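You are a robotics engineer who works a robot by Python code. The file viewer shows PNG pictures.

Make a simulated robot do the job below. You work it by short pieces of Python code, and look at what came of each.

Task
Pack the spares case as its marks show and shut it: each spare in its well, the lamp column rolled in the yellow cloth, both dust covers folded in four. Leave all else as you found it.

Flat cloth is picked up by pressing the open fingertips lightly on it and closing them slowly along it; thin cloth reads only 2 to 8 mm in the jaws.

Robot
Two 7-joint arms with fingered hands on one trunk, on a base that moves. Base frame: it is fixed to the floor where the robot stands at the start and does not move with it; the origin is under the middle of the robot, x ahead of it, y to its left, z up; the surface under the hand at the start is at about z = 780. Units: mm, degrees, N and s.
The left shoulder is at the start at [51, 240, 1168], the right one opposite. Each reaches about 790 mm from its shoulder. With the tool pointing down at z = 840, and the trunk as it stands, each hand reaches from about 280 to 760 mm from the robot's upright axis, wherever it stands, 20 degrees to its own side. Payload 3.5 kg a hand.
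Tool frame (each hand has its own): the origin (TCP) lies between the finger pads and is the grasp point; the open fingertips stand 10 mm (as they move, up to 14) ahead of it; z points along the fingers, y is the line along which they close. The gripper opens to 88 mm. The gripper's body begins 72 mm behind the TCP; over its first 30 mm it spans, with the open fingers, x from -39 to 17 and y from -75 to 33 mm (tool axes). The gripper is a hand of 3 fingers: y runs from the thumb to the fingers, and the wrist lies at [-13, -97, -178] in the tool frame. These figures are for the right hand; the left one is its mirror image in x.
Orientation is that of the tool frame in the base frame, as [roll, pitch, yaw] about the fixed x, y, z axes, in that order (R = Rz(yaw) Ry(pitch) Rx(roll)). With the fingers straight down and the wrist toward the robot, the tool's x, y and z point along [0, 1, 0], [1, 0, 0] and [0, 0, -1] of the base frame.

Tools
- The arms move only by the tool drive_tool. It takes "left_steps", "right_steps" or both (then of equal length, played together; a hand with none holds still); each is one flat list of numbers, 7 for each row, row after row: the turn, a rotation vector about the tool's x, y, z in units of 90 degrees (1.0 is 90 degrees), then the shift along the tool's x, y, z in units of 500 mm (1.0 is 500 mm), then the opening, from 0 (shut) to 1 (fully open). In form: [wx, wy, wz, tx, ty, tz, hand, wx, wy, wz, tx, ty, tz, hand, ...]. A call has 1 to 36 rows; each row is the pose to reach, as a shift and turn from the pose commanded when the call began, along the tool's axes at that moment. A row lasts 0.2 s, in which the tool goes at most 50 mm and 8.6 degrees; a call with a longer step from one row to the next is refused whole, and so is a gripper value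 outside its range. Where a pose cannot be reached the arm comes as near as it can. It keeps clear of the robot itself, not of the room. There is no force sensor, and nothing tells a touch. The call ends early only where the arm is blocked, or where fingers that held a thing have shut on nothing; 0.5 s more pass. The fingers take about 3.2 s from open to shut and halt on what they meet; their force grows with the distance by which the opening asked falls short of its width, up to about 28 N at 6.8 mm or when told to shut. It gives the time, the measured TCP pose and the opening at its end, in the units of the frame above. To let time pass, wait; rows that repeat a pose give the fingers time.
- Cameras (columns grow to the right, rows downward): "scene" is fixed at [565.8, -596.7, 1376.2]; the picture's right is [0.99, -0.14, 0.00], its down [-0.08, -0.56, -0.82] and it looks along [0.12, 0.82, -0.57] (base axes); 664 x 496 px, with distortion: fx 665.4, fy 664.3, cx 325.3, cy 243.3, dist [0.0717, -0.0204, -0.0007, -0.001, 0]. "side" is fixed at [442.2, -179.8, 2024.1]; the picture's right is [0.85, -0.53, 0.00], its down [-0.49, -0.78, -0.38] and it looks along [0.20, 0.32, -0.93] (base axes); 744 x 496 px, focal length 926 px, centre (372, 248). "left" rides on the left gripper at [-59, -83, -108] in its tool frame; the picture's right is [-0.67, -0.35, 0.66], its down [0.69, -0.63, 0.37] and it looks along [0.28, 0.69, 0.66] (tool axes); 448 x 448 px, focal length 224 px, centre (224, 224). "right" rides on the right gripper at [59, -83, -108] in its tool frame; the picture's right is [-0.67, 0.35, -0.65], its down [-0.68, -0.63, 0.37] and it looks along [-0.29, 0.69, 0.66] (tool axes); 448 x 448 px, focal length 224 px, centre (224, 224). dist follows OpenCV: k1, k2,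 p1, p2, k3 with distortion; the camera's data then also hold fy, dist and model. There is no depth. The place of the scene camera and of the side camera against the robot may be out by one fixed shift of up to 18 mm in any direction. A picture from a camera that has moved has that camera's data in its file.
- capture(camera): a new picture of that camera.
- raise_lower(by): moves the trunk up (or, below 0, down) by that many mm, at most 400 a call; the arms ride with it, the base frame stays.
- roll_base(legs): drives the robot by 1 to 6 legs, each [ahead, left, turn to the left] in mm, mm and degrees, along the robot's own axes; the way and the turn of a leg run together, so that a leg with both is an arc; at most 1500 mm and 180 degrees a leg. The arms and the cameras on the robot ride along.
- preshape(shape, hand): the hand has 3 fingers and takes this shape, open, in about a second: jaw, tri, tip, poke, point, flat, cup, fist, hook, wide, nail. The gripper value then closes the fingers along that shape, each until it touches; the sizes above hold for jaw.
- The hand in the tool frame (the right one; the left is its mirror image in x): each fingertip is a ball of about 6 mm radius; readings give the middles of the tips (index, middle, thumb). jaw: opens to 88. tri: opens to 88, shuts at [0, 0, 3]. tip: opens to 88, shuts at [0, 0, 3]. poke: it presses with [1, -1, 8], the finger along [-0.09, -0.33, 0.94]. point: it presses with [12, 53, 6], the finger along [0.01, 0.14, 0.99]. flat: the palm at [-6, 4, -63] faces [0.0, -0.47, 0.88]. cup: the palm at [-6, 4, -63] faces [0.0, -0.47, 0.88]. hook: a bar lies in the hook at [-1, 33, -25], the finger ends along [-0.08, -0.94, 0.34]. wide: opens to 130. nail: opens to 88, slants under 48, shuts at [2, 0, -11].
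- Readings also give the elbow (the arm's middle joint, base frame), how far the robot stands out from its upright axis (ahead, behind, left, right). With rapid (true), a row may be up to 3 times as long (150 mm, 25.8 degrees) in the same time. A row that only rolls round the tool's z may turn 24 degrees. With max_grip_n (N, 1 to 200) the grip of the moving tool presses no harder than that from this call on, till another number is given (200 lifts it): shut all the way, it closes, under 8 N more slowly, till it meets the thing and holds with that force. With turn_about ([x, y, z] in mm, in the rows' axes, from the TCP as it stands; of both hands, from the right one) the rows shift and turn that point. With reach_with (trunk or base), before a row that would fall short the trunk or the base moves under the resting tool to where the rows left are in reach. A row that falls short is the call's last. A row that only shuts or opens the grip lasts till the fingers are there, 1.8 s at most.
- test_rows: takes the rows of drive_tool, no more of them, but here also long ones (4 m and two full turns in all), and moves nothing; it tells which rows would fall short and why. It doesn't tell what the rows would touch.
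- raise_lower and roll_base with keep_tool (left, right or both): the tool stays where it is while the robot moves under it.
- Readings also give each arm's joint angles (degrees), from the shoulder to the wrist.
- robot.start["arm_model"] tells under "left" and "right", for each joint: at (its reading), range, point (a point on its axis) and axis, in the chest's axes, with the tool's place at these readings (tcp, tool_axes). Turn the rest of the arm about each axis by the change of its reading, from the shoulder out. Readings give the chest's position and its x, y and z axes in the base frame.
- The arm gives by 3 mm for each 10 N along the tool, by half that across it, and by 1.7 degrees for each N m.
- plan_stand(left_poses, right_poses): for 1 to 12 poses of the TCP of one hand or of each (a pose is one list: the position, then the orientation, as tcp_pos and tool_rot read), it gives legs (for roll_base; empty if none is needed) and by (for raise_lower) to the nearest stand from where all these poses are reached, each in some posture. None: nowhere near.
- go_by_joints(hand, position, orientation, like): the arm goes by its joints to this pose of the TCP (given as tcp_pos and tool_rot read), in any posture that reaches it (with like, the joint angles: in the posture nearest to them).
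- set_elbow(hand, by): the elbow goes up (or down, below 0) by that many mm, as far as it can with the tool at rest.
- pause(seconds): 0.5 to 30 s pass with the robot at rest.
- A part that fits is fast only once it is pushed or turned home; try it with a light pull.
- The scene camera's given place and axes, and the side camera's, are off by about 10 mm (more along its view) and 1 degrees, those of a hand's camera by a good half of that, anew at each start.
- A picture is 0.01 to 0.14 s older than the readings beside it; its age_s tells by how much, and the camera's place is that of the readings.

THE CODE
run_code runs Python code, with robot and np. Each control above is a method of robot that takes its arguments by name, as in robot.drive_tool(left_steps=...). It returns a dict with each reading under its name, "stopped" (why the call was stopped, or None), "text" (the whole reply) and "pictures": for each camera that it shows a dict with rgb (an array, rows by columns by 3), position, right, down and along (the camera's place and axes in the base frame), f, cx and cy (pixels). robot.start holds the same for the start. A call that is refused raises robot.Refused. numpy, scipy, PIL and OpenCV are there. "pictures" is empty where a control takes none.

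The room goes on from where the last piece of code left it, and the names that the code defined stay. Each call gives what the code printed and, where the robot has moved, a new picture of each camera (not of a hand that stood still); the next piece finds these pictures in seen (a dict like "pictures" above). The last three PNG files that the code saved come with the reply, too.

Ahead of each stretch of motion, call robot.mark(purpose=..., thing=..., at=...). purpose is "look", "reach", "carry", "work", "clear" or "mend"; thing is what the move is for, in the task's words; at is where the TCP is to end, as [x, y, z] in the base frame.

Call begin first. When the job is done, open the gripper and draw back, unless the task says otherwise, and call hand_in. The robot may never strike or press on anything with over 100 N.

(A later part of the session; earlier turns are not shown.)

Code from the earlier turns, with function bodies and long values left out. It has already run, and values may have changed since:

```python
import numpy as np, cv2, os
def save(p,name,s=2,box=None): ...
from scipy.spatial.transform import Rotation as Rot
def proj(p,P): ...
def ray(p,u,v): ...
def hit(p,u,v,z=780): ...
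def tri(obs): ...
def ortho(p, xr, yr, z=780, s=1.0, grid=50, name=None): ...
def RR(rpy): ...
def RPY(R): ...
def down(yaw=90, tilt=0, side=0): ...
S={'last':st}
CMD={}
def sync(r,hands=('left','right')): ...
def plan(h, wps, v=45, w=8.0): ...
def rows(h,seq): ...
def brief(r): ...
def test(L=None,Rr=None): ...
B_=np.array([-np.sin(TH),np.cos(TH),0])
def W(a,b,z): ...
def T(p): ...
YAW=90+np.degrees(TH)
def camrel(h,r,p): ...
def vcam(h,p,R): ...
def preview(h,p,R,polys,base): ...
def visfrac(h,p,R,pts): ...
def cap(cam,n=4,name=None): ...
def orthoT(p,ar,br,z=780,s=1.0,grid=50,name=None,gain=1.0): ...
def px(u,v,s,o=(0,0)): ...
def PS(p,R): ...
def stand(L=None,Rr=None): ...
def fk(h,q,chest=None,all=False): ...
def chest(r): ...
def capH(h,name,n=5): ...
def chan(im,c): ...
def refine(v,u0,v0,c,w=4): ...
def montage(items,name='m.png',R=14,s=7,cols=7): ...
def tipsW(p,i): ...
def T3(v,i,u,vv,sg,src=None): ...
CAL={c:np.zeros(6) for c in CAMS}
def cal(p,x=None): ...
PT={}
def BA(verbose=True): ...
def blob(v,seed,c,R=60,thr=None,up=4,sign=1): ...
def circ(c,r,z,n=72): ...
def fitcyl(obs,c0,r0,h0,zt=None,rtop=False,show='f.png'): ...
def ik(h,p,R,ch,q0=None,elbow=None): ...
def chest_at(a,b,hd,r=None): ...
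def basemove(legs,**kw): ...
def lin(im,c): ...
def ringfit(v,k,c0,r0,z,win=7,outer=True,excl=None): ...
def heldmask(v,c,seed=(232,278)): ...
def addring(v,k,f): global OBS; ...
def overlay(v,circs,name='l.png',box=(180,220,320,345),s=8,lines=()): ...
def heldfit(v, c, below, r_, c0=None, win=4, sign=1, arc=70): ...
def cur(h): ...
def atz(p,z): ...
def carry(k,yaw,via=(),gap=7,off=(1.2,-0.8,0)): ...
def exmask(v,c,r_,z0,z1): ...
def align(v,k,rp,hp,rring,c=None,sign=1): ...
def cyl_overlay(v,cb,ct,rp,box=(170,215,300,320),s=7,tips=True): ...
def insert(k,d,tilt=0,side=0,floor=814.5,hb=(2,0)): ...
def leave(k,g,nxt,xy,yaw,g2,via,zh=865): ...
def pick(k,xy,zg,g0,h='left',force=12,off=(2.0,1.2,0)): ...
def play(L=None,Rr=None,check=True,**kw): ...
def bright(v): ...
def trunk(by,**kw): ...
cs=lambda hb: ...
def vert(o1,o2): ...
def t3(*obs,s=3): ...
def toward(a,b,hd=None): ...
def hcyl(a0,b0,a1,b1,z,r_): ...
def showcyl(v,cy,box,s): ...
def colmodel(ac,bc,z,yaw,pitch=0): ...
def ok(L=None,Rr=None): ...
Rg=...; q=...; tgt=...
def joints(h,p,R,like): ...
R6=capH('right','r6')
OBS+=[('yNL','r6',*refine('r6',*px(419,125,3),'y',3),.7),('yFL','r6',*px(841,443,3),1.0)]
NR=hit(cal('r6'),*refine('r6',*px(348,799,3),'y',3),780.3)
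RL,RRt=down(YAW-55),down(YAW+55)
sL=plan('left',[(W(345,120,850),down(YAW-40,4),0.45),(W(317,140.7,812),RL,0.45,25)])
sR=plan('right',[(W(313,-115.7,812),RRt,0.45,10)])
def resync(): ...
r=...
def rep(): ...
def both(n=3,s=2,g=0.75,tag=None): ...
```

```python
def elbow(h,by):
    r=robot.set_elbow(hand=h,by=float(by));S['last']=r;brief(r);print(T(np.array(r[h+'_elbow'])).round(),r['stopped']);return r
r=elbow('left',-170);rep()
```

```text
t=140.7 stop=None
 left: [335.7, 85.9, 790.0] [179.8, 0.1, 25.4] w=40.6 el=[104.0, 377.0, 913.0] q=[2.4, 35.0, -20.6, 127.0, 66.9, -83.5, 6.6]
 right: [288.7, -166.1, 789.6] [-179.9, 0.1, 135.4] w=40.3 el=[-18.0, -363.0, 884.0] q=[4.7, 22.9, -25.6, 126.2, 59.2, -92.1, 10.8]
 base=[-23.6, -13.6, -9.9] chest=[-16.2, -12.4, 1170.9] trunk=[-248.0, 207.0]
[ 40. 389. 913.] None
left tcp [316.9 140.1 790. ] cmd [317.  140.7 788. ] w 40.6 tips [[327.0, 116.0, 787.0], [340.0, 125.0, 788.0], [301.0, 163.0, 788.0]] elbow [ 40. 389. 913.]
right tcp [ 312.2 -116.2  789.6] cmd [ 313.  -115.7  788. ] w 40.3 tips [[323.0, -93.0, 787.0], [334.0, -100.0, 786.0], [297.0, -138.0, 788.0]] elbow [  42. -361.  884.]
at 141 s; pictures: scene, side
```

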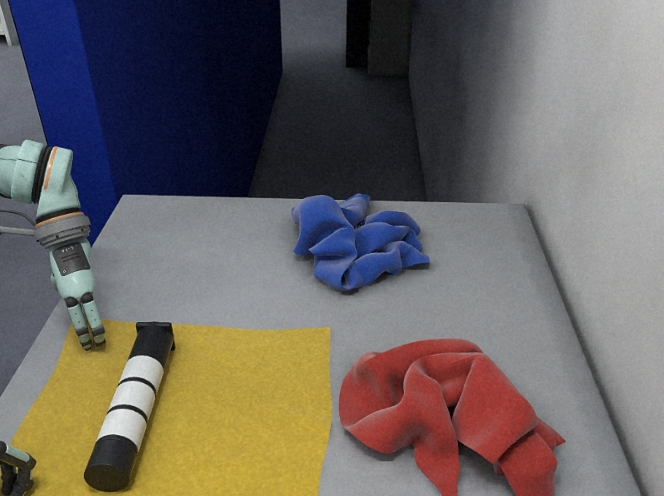

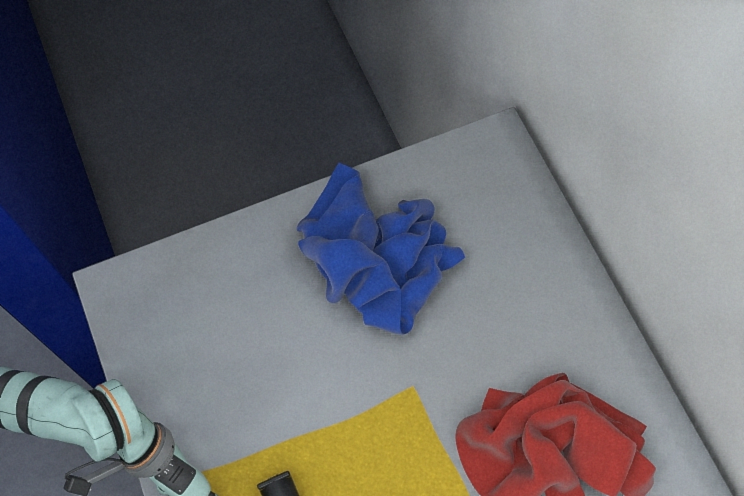

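```python
def closing(h,shift=10,dz=0,step=0.055):
    p,R,g=CMD[h];n=max(1,int((g-0.13)/step));gs=list(np.linspace(g,0.14,n+1)[1:])+[0,0,0]
    return [(p+R[:,1]*shift*(g-x)/g+[0,0,dz*(g-x)/g],R,x) for x in gs]
robot.mark(purpose='work',thing='yellow cloth',at=list(cur('left')))
r=play(L=closing('left'),Rr=closing('right'),max_grip_n=200,quiet=True);rep();both()
```

```text
OFF left [ 0.5 -0.7  2.6] 0.4
left tcp [323.4 131.9 790.6] cmd [322.7 132.5 788. ] w 0.0 tips [[323.0, 125.0, 787.0], [332.0, 136.0, 787.0], [321.0, 135.0, 788.0]] elbow [ 48. 383. 910.]
right tcp [ 318.1 -107.9  789.8] cmd [ 318.7 -107.5  788. ] w 4.8 tips [[320.0, -97.0, 786.0], [327.0, -110.0, 790.0], [317.0, -104.0, 792.0]] elbow [  50. -355.  882.]
views 102
at 143 s; pictures: scene, right, left, side, lr.png
```

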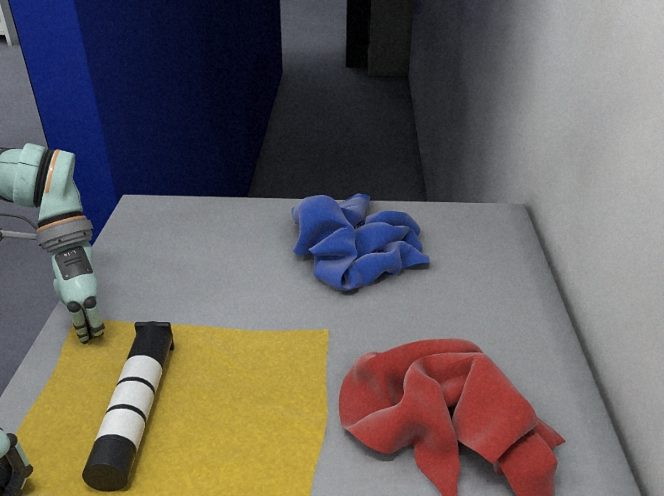

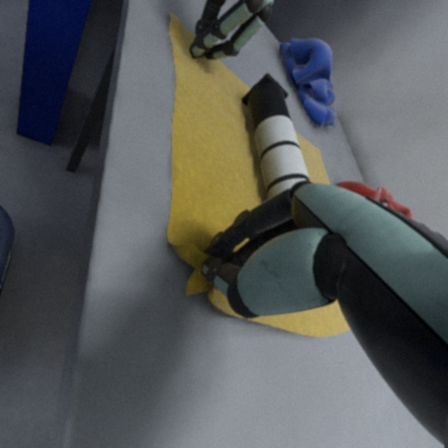

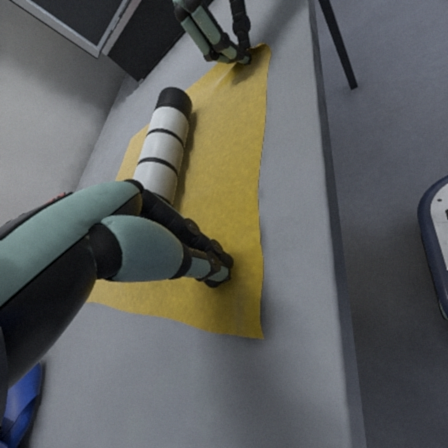

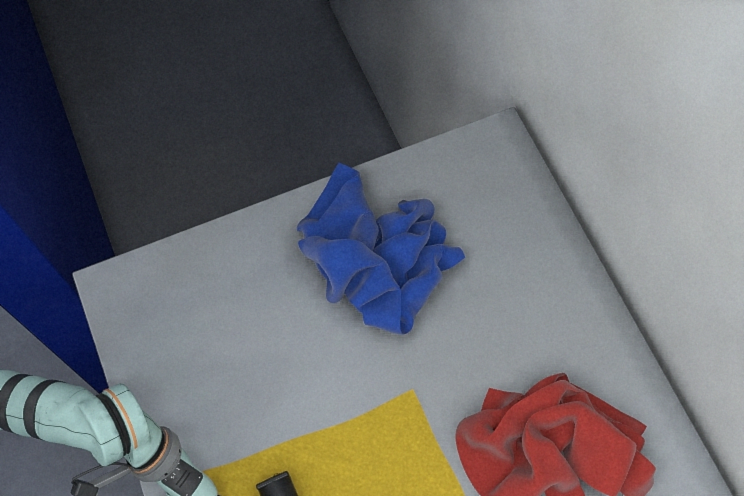

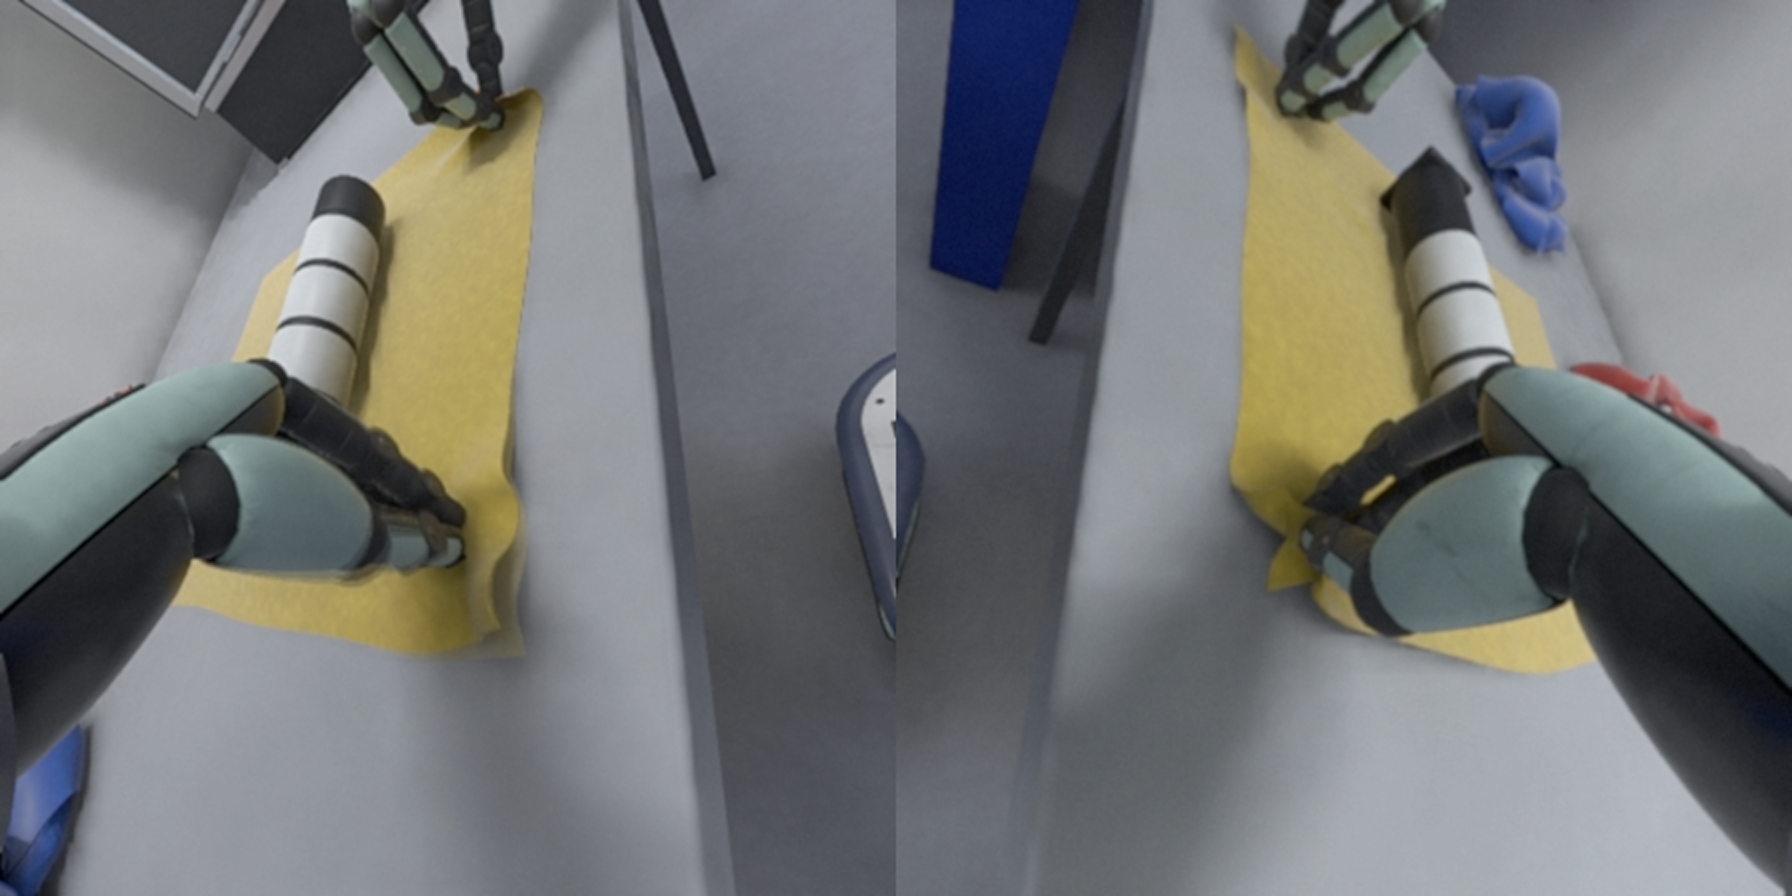

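```python
l=capH('left','l103',4);r_=capH('right','r103',4)
g=lambda im:(255*(im/255.)**0.65).astype(np.uint8)
save(np.hstack([g(l['rgb'][190:360,150:320]),g(r_['rgb'][190:360,130:300])]),'lr.png',5)
save(np.hstack([g(l['rgb'][0:110,170:290]),g(r_['rgb'][0:110,150:270])]),'lr2.png',7)
print(S['last']['left_fingertips'],S['last']['right_fingertips'])
orthoT(cal(l),(240,460),(-170,230),z=780.3,s=2.5,name='o.png');
```

```text
[[-4.6, 5.1, 3.8], [8.8, 1.6, 4.1], [-0.2, -3.9, 2.7]] [[5.2, 10.1, 3.3], [-8.5, 3.1, 0.0], [3.5, 2.5, -1.8]]
at 146 s; pictures: lr.png, lr2.png, o.png
```

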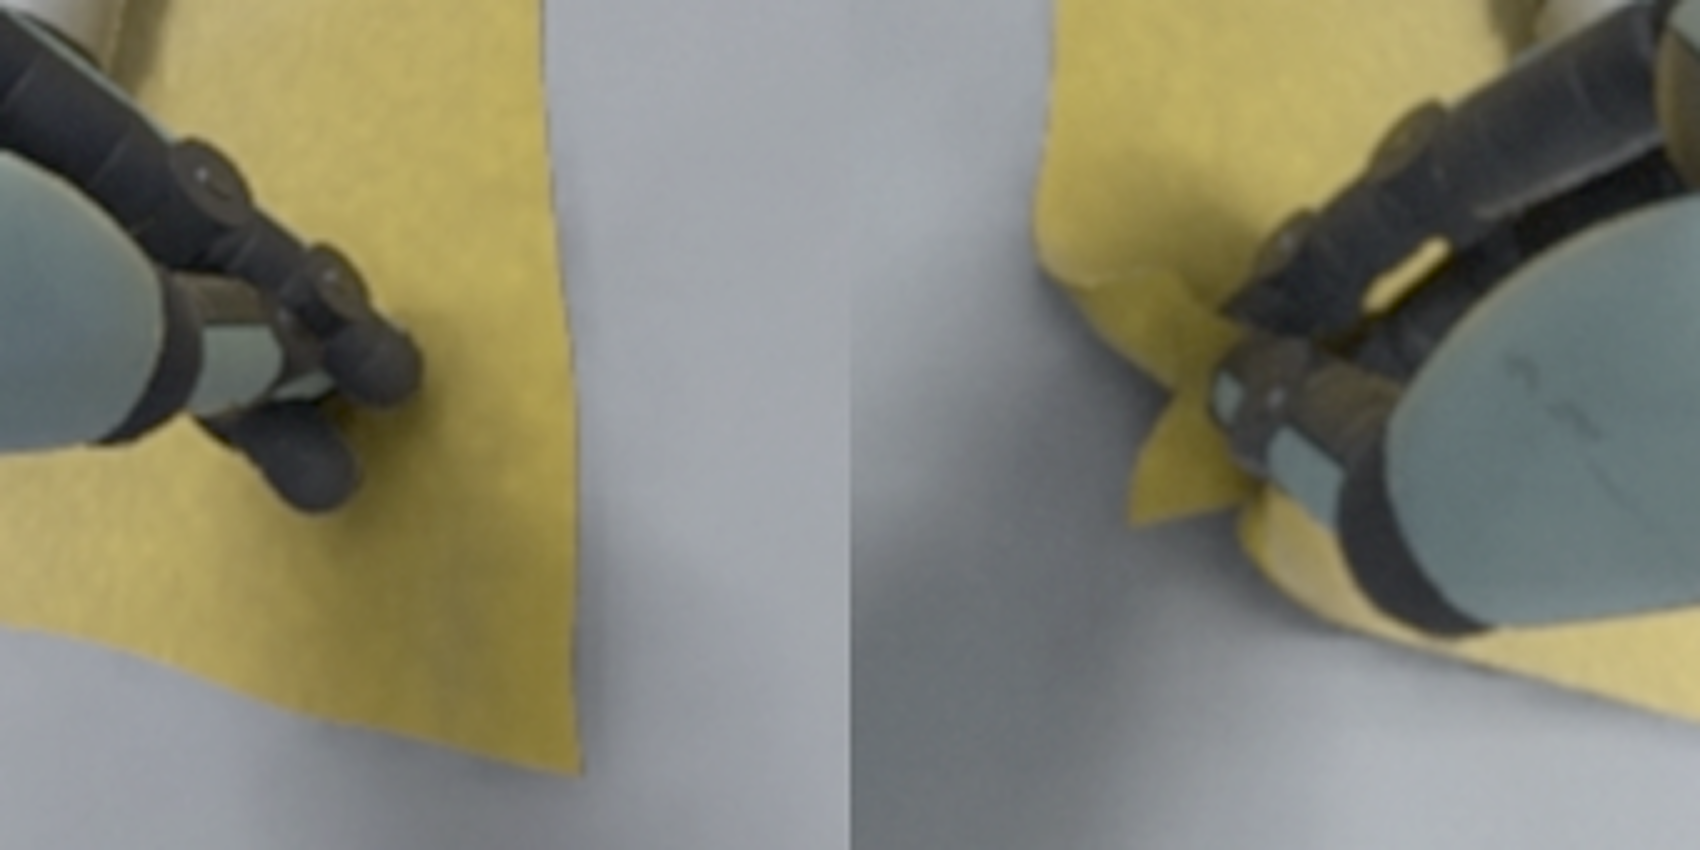

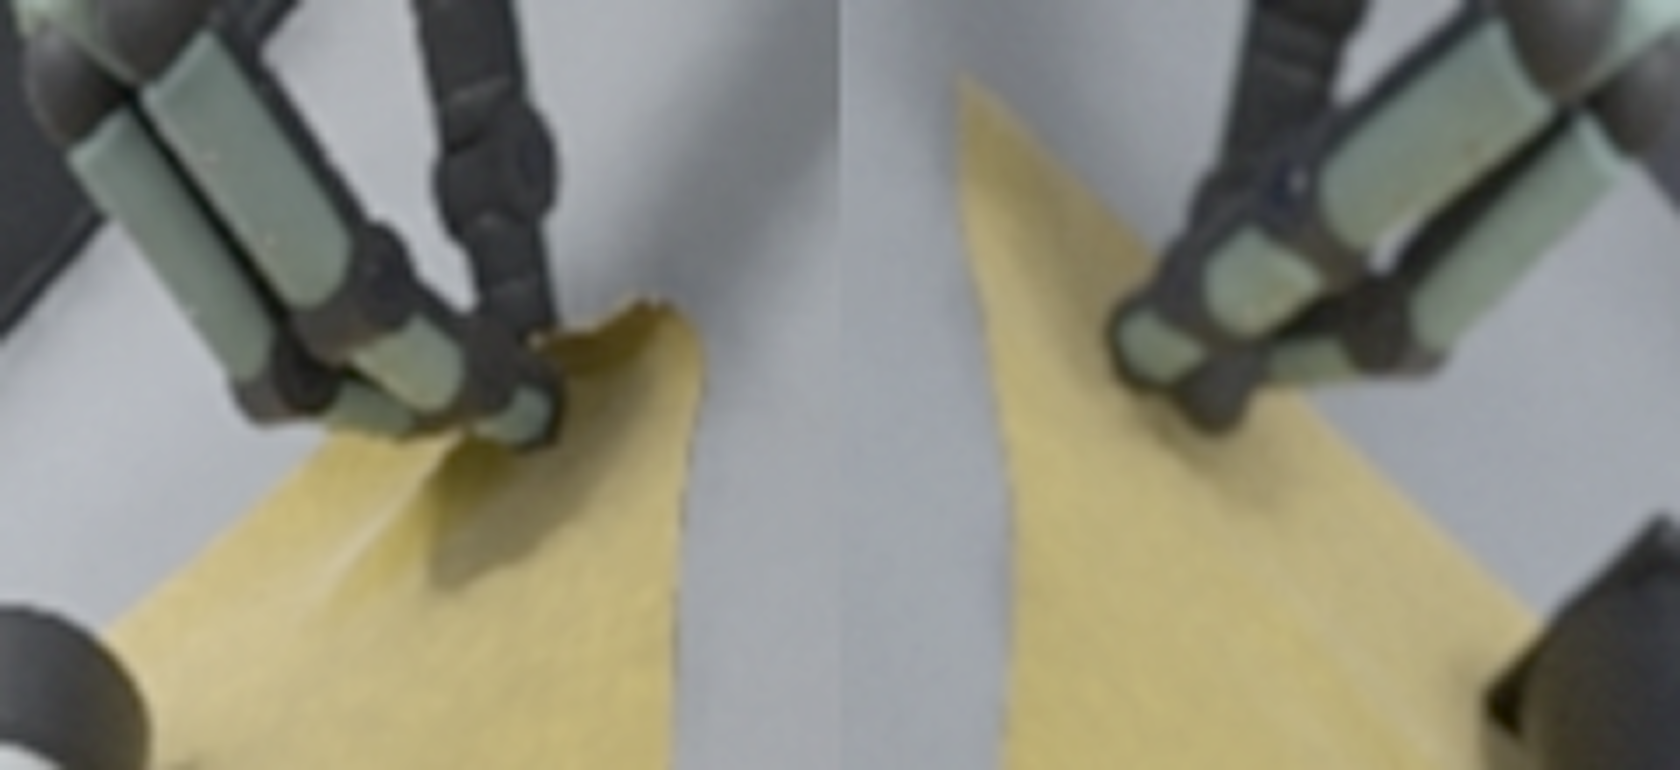

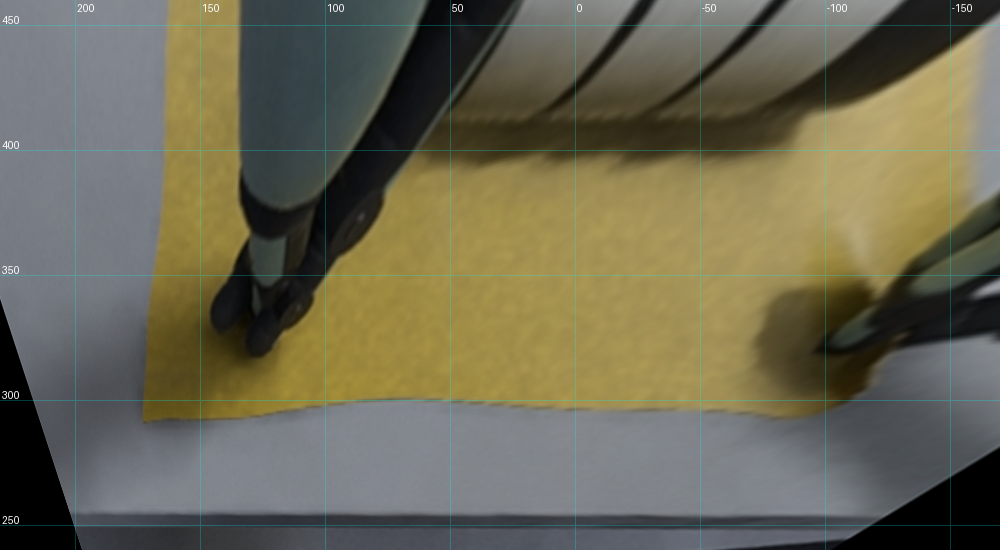

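```python
robot.mark(purpose='mend',thing='yellow cloth',at=list(W(320,137,789)))
r=play(L=plan('left',[(W(320,137,806),None,0.1,20)]),quiet=True)
def shape(h,s):
    r=robot.preshape(shape=s,hand=h);S['last']=r;CMD[h][2]=1.0;print(h,s,r[h+'_grip_width'],r[h+'_fingertips'],r['stopped']);return r
r=shape('left','tip');rep();both()
```

```text
left tip 79.5 [[-2.2, 47.2, 4.1], [8.2, -3.3, -38.2], [1.2, -49.1, 1.9]] None
left tcp [320.2 137.4 806.3] cmd [320. 137. 806.] w 79.5 tips [[345.0, 97.0, 802.0], [325.0, 145.0, 844.0], [293.0, 178.0, 804.0]] elbow [ 51. 393. 916.]
right tcp [ 318.4 -107.5  789.9] cmd [ 318.7 -107.5  788. ] w 3.9 tips [[320.0, -96.0, 787.0], [326.0, -111.0, 791.0], [319.0, -103.0, 791.0]] elbow [  50. -355.  882.]
views 103
at 148 s; pictures: scene, left, side, lr.png
```

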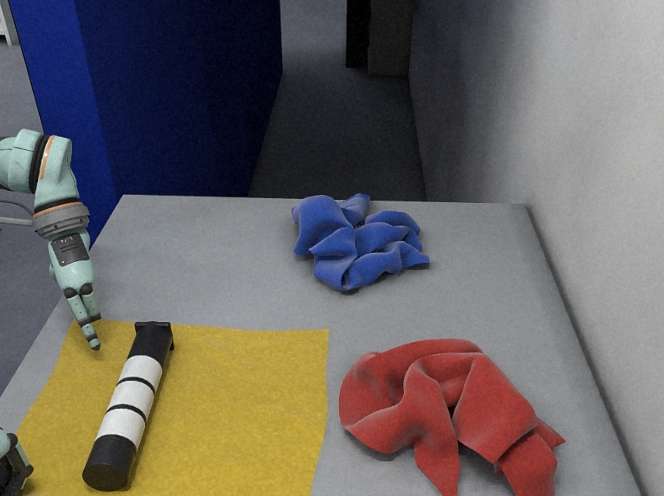

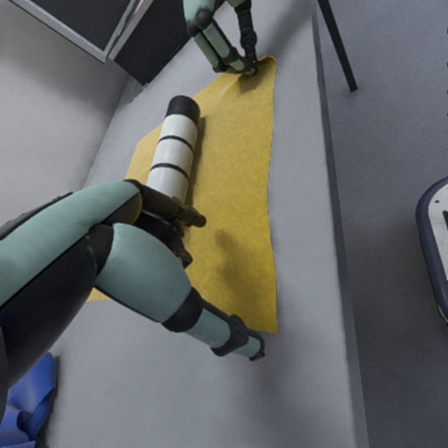

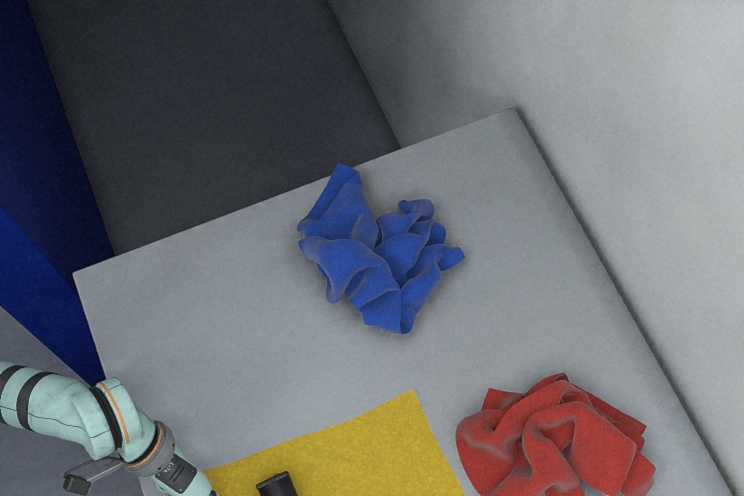

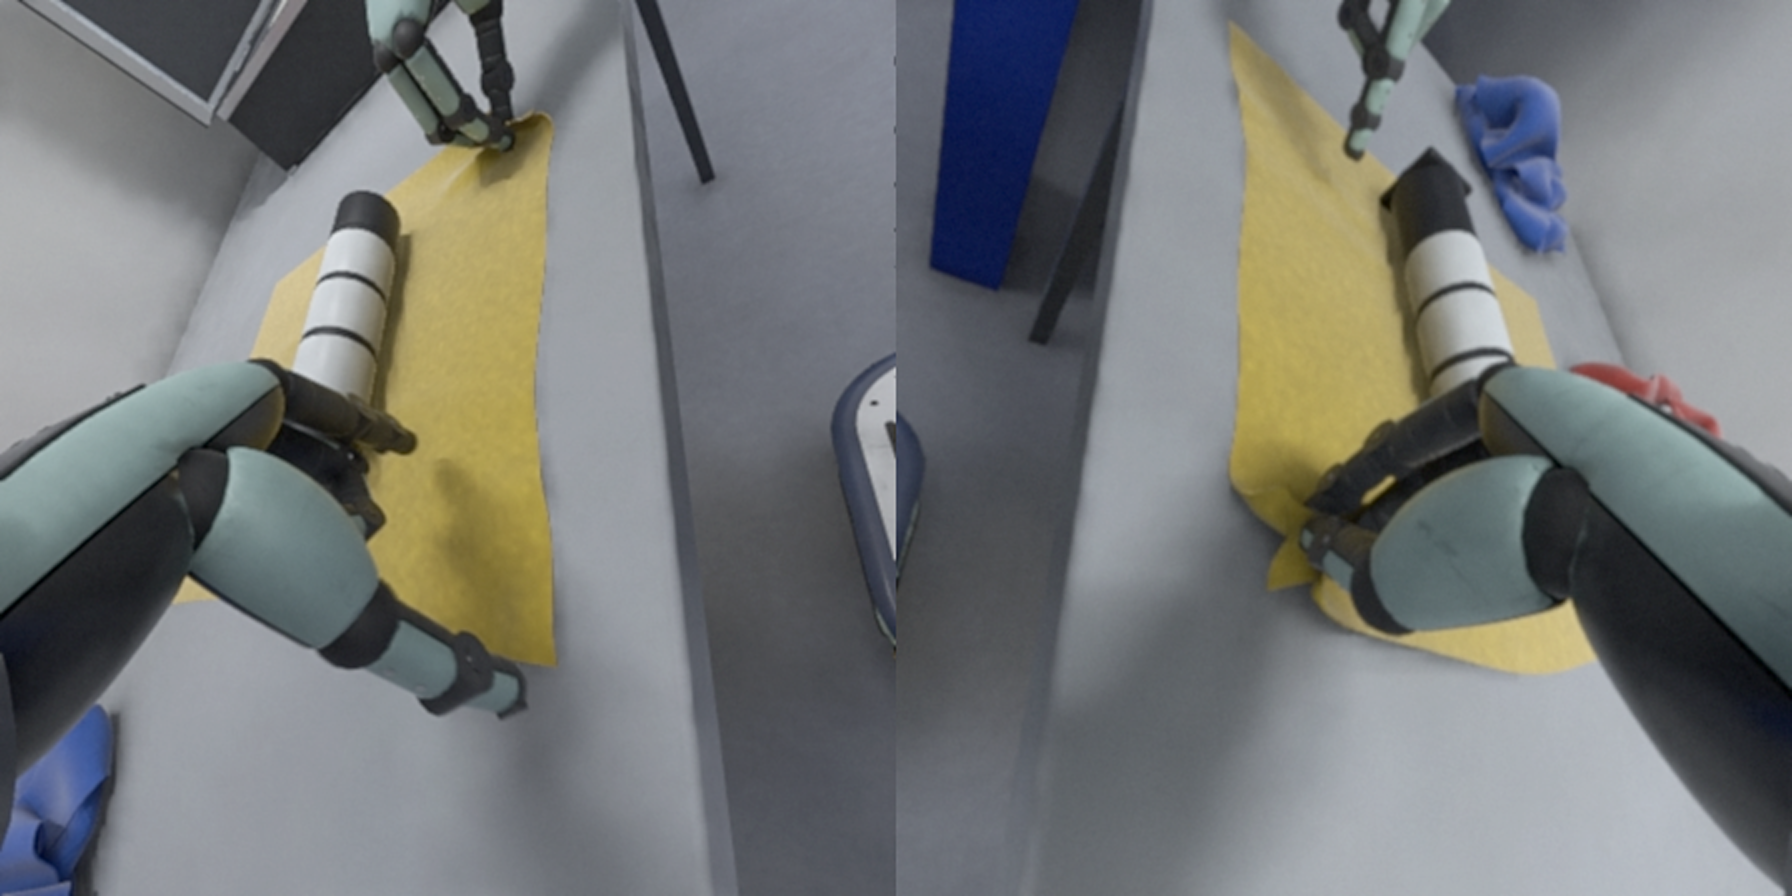

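```python
RL=down(YAW-55,1.2)
r=play(L=plan('left',[(None,RL,0.55),(W(318,138.5,796),RL,0.55,10),(W(318,138.5,788),None,None,4)]),quiet=True);rep()
r=play(L=closing('left',shift=8),max_grip_n=8,quiet=True);rep();print(r['left_fingertips'])
robot.pause(seconds=0.5)
def zoom(h='left',n=2,name='z.png',s=5):
    S['k']=S.get('k',100)+1;l=capH(h,f"{h[0]}{S['k']}",n);im=l['rgb'][190:360,150:320] if h=='left' else l['rgb'][190:360,130:300]
    save(g(im),name,s)
zoom()
```

```text
OFF left [-0.4 -0.6  2.4] 0.4
left tcp [317.7 137.8 790.4] cmd [318.  138.5 788. ] w 45.9 tips [[334.0, 113.0, 788.0], [321.0, 144.0, 829.0], [301.0, 161.0, 787.0]] elbow [ 38. 386. 912.]
right tcp [ 318.3 -107.7  789.9] cmd [ 318.7 -107.5  788. ] w 3.9 tips [[320.0, -96.0, 787.0], [326.0, -112.0, 791.0], [319.0, -103.0, 791.0]] elbow [  50. -355.  883.]
OFF left [-2.8  5.2  2.6] 0.4
STOPPED t: 151.1
left_tcp_pos: [337.1, 82.1, 790.8]
left_tool_rot: [179.2, -0.1, 25.4]
left_grip_width: 44.0
left_shape: tip
left_fingertips: [[0.5, 24.9, 2.8], [7.1, -3.1, -39.7], [0.9, -30.0, 3.5]]
left_joint angles: [2.4, 34.2, -20.7, 126.9, 66.3, -83.2, 6.2]
left_elbow: [103.0, 374.0, 912.0]
right_tcp_pos: [296.1, -158.7, 790.0]
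right_tool_rot: [-179.8, 0.1, 135.4]
right_grip_width: 3.9
right_shape: jaw
right_fingertips: [[5.2, 10.1, 3.3], [-8.8, 1.5, -1.1], [2.1, 3.8, -1.6]]
right_joint angles: [6.3, 21.8, -26.4, 124.9, 58.5, -92.5, 11.6]
right_elbow: [-9.0, -358.0, 883.0]
left joints allow a turn about the tool's z of: [260.0, -70.0]
trunk travel left (down, up): [-248.0, 207.0]
robot x, y, heading: [-23.5, -13.7, -9.9]
stands out: [370.0, 260.0, 470.0, 410.0]
chest position: [-15.8, -12.4, 1171.6]
chest axes: [[0.9781, -0.1732, -0.1152], [0.1744, 0.9847, -0.0001], [0.1134, -0.02, 0.9933]]
stopped in row 2 (left hand): the held thing left the tool; the commanded pose is now the measured one
left tcp [318.9 136.6 790.8] cmd [318.9 136.6 790.8] w 44.0 tips [[334.0, 116.0, 788.0], [323.0, 144.0, 830.0], [303.0, 162.0, 787.0]] elbow [ 40. 386. 912.]
right tcp [ 318.2 -107.7  790. ] cmd [ 318.7 -107.5  788. ] w 3.9 tips [[320.0, -96.0, 787.0], [326.0, -111.0, 791.0], [319.0, -103.0, 792.0]] elbow [  50. -355.  883.]
[[0.5, 24.9, 2.8], [7.1, -3.1, -39.7], [0.9, -30.0, 3.5]]
at 152 s; pictures: scene, left, side, z.png
```

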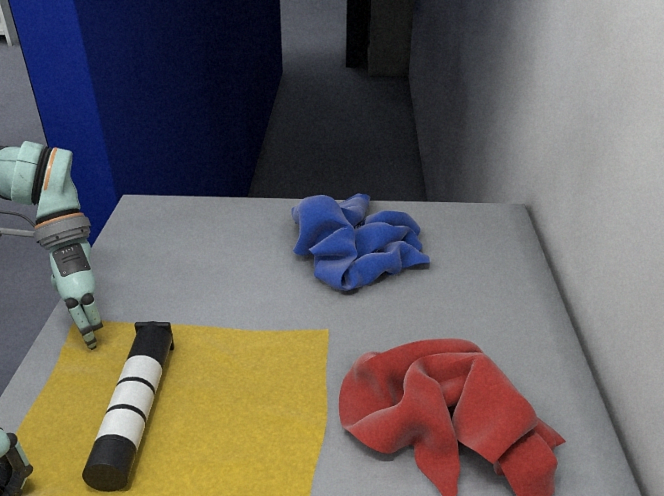

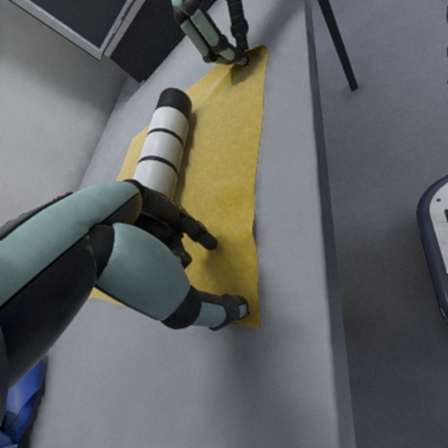

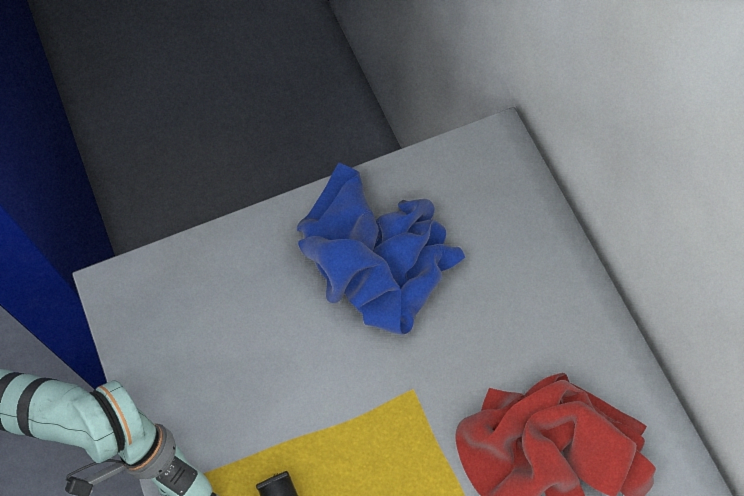

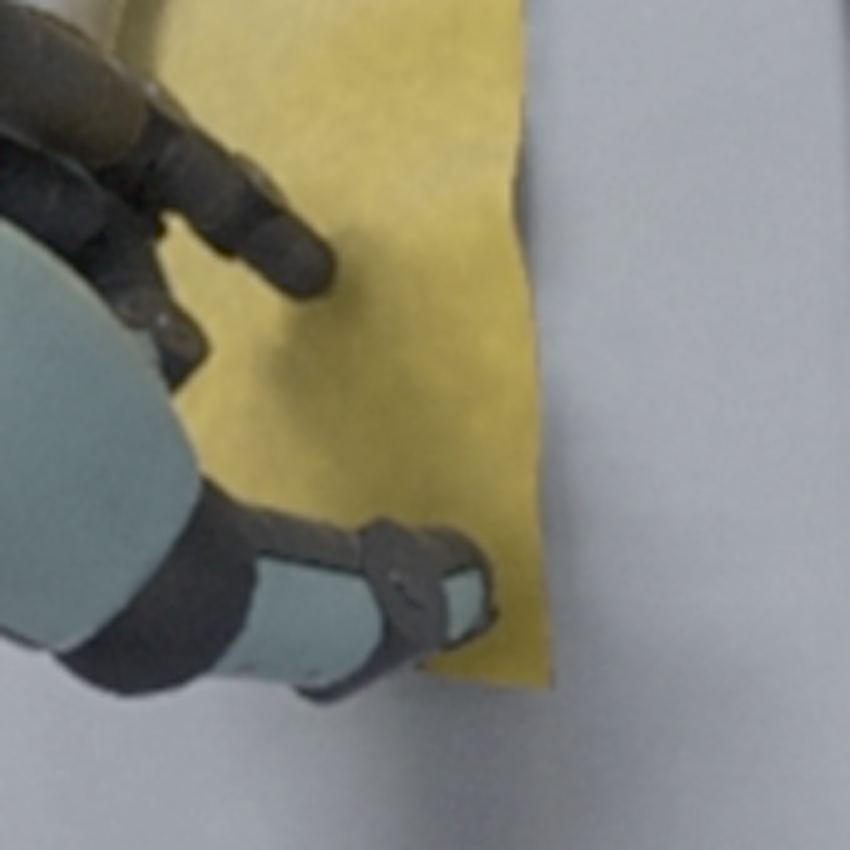

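```python
CMD['left'][2]=0.5
p,R,_=CMD['left'];p1=atz(p,788.5)
seq=[(p1,R,0.5)]+[(p1+R[:,1]*8*i/8,R,0.0) for i in range(1,9)]+[(p1+R[:,1]*8,R,0.0)]
r=play(L=seq,max_grip_n=15,quiet=True);rep();print(r['left_fingertips'])
zoom()
```

```text
left tcp [323.4 130.5 790.8] cmd [323.5 130.1 788.6] w 0.0 tips [[322.0, 129.0, 788.0], [327.0, 137.0, 831.0], [319.0, 139.0, 788.0]] elbow [ 46. 381. 909.]
right tcp [ 318.5 -107.4  790.1] cmd [ 318.7 -107.5  788. ] w 3.9 tips [[320.0, -96.0, 787.0], [327.0, -111.0, 791.0], [319.0, -103.0, 792.0]] elbow [  51. -354.  883.]
[[-2.1, -0.3, 2.8], [7.0, -2.9, -40.4], [1.2, -9.9, 3.1]]
at 154 s; pictures: scene, left, side, z.png
```

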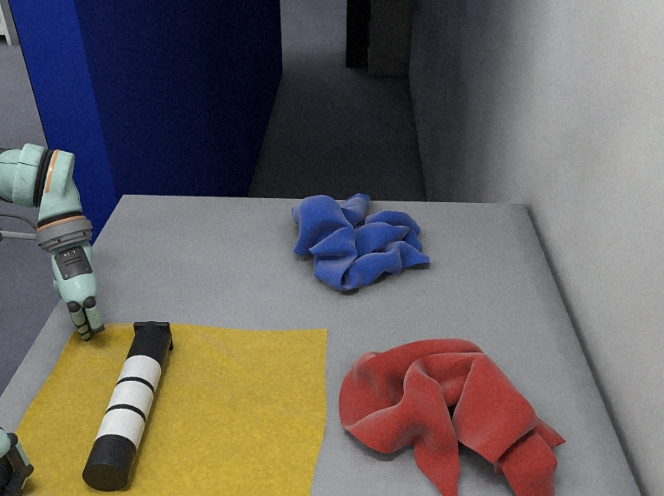

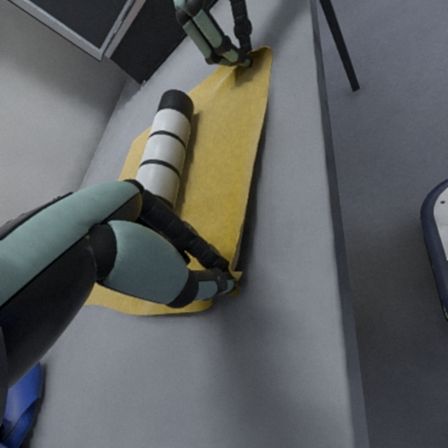

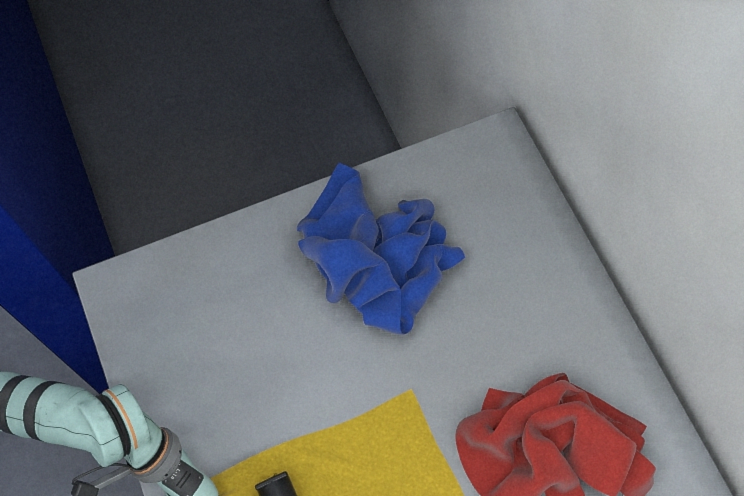

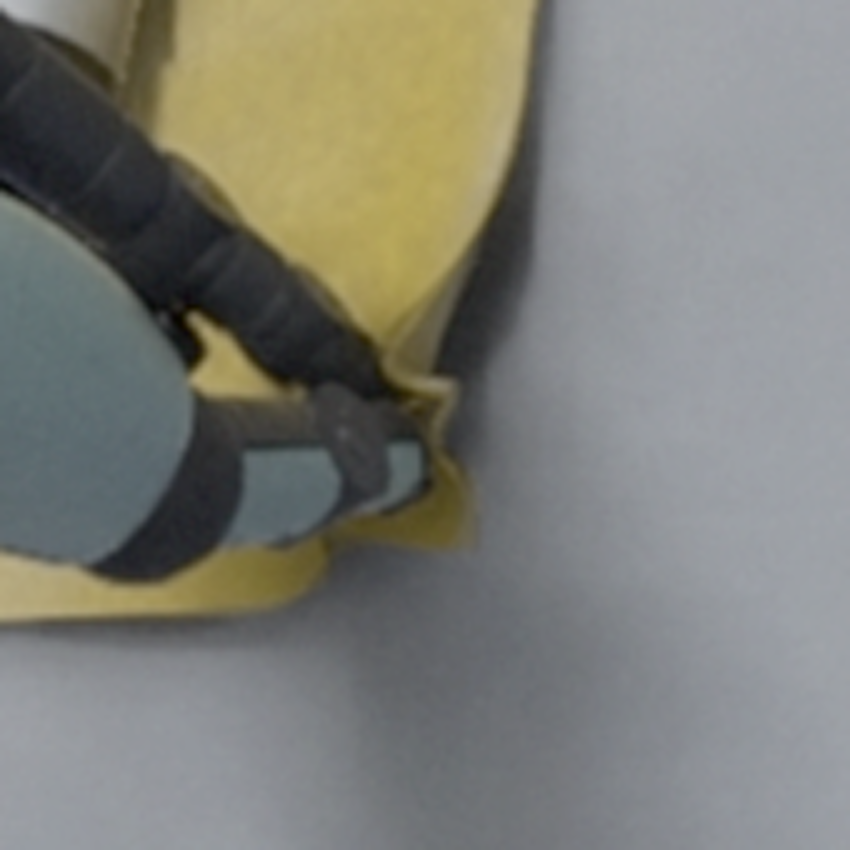

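```python
robot.mark(purpose='work',thing='yellow cloth',at=list(W(445,134,835)))
def rotb(R,deg): # turn about the table's b axis; >0 rolls forward (top away from the robot)
    return Rot.from_rotvec(B_*np.radians(deg)).as_matrix()@R
RL0,RR0=CMD['left'][1].copy(),CMD['right'][1].copy()
sL=plan('left',[(W(335,131,815),None,0,12),(W(365,131,840),rotb(RL0,8),0,14),(W(398,131,850),rotb(RL0,15),0,14)])
sR=plan('right',[(W(332,-107,815),None,0,12),(W(363,-107,840),rotb(RR0,8),0,14),(W(398,-107,850),rotb(RR0,15),0,14)])
r=play(L=sL,Rr=sR,quiet=True);rep();both(2)
```

```text
left tcp [398.7 131.4 849. ] cmd [398. 131. 850.] w 0.0 tips [[396.0, 132.0, 848.0], [415.0, 138.0, 895.0], [396.0, 141.0, 847.0]] elbow [176. 386. 955.]
right tcp [ 398.  -107.2  852.2] cmd [ 398. -107.  850.] w 1.4 tips [[398.0, -95.0, 848.0], [404.0, -114.0, 853.0], [399.0, -103.0, 854.0]] elbow [ 186. -351.  927.]
views 106
at 157 s; pictures: scene, right, left, side, lr.png
```

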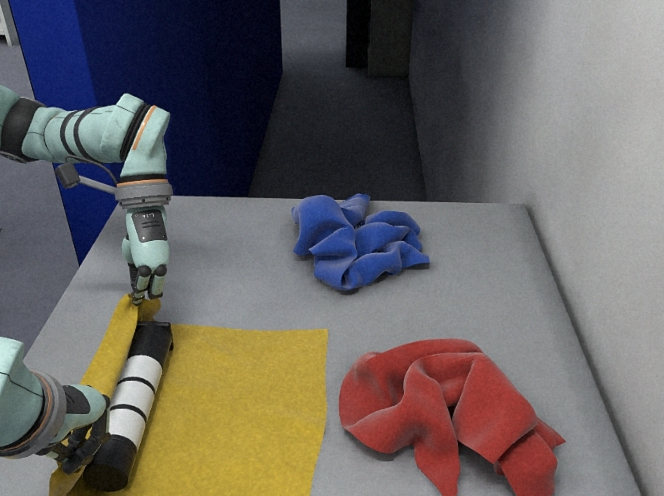

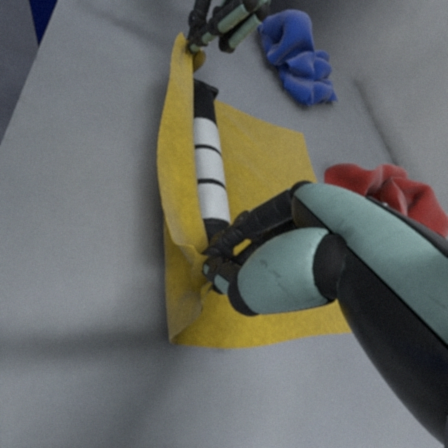

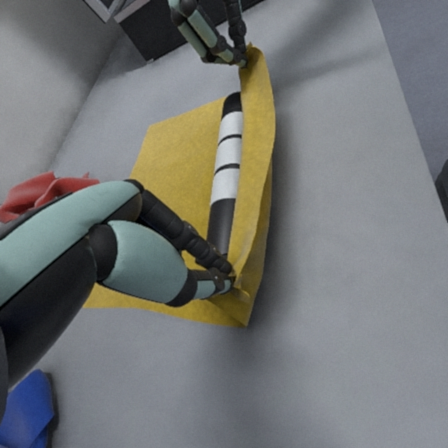

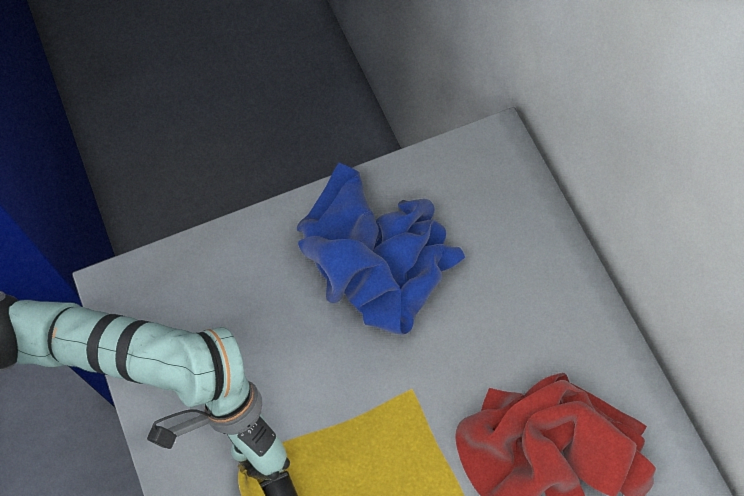

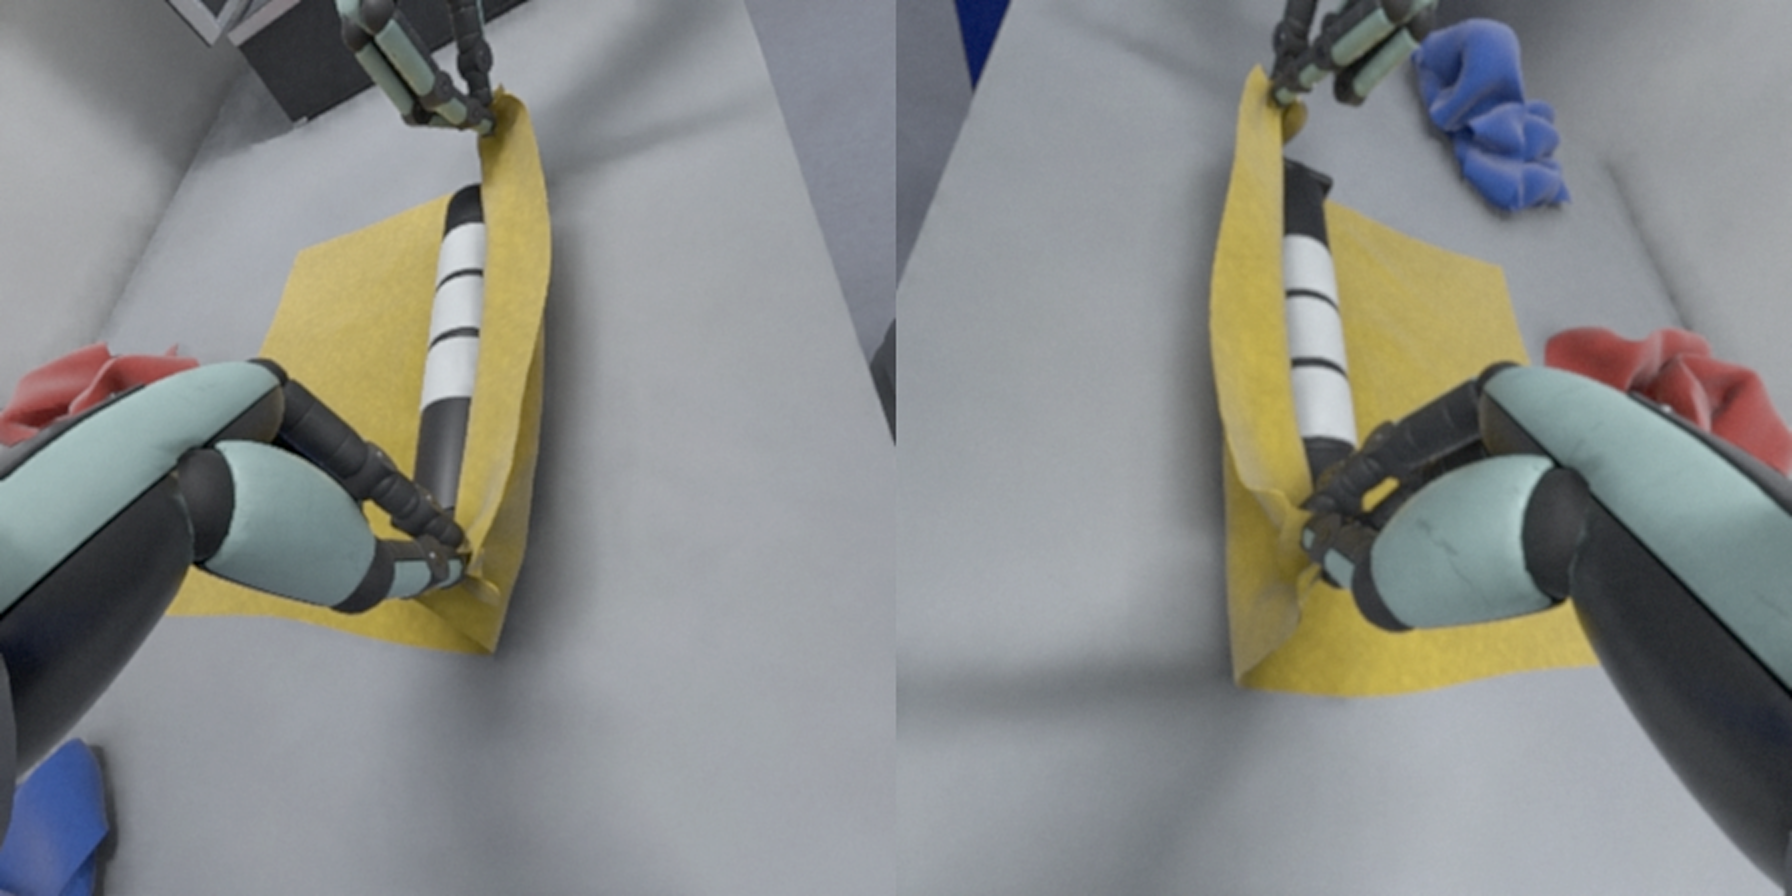

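```python
sL=plan('left',[(W(425,131,845),rotb(RL0,22),0,14),(W(470,131,843),rotb(RL0,28),0,10),(W(508,131,838),rotb(RL0,30),0,10)])
sR=plan('right',[(W(425,-107,845),rotb(RR0,22),0,14),(W(470,-107,843),rotb(RR0,28),0,10),(W(508,-107,838),rotb(RR0,30),0,10)])
r=play(L=sL,Rr=sR,quiet=True);rep();both(2)
sc=cap('scene',3,'sc7');save(g(sc['rgb']),'sc.png',3,(0,250,340,496))
```

```text
left tcp [508.3 131.2 836.9] cmd [508. 131. 838.] w 0.0 tips [[505.0, 132.0, 837.0], [536.0, 137.0, 877.0], [504.0, 141.0, 835.0]] elbow [ 281.  314. 1009.]
right tcp [ 507.5 -107.1  839.9] cmd [ 508. -107.  838.] w 0.8 tips [[507.0, -95.0, 836.0], [513.0, -112.0, 838.0], [509.0, -103.0, 841.0]] elbow [ 284. -290. 1000.]
views 107
at 160 s; pictures: scene, right, left, side, lr.png, sc.png
```

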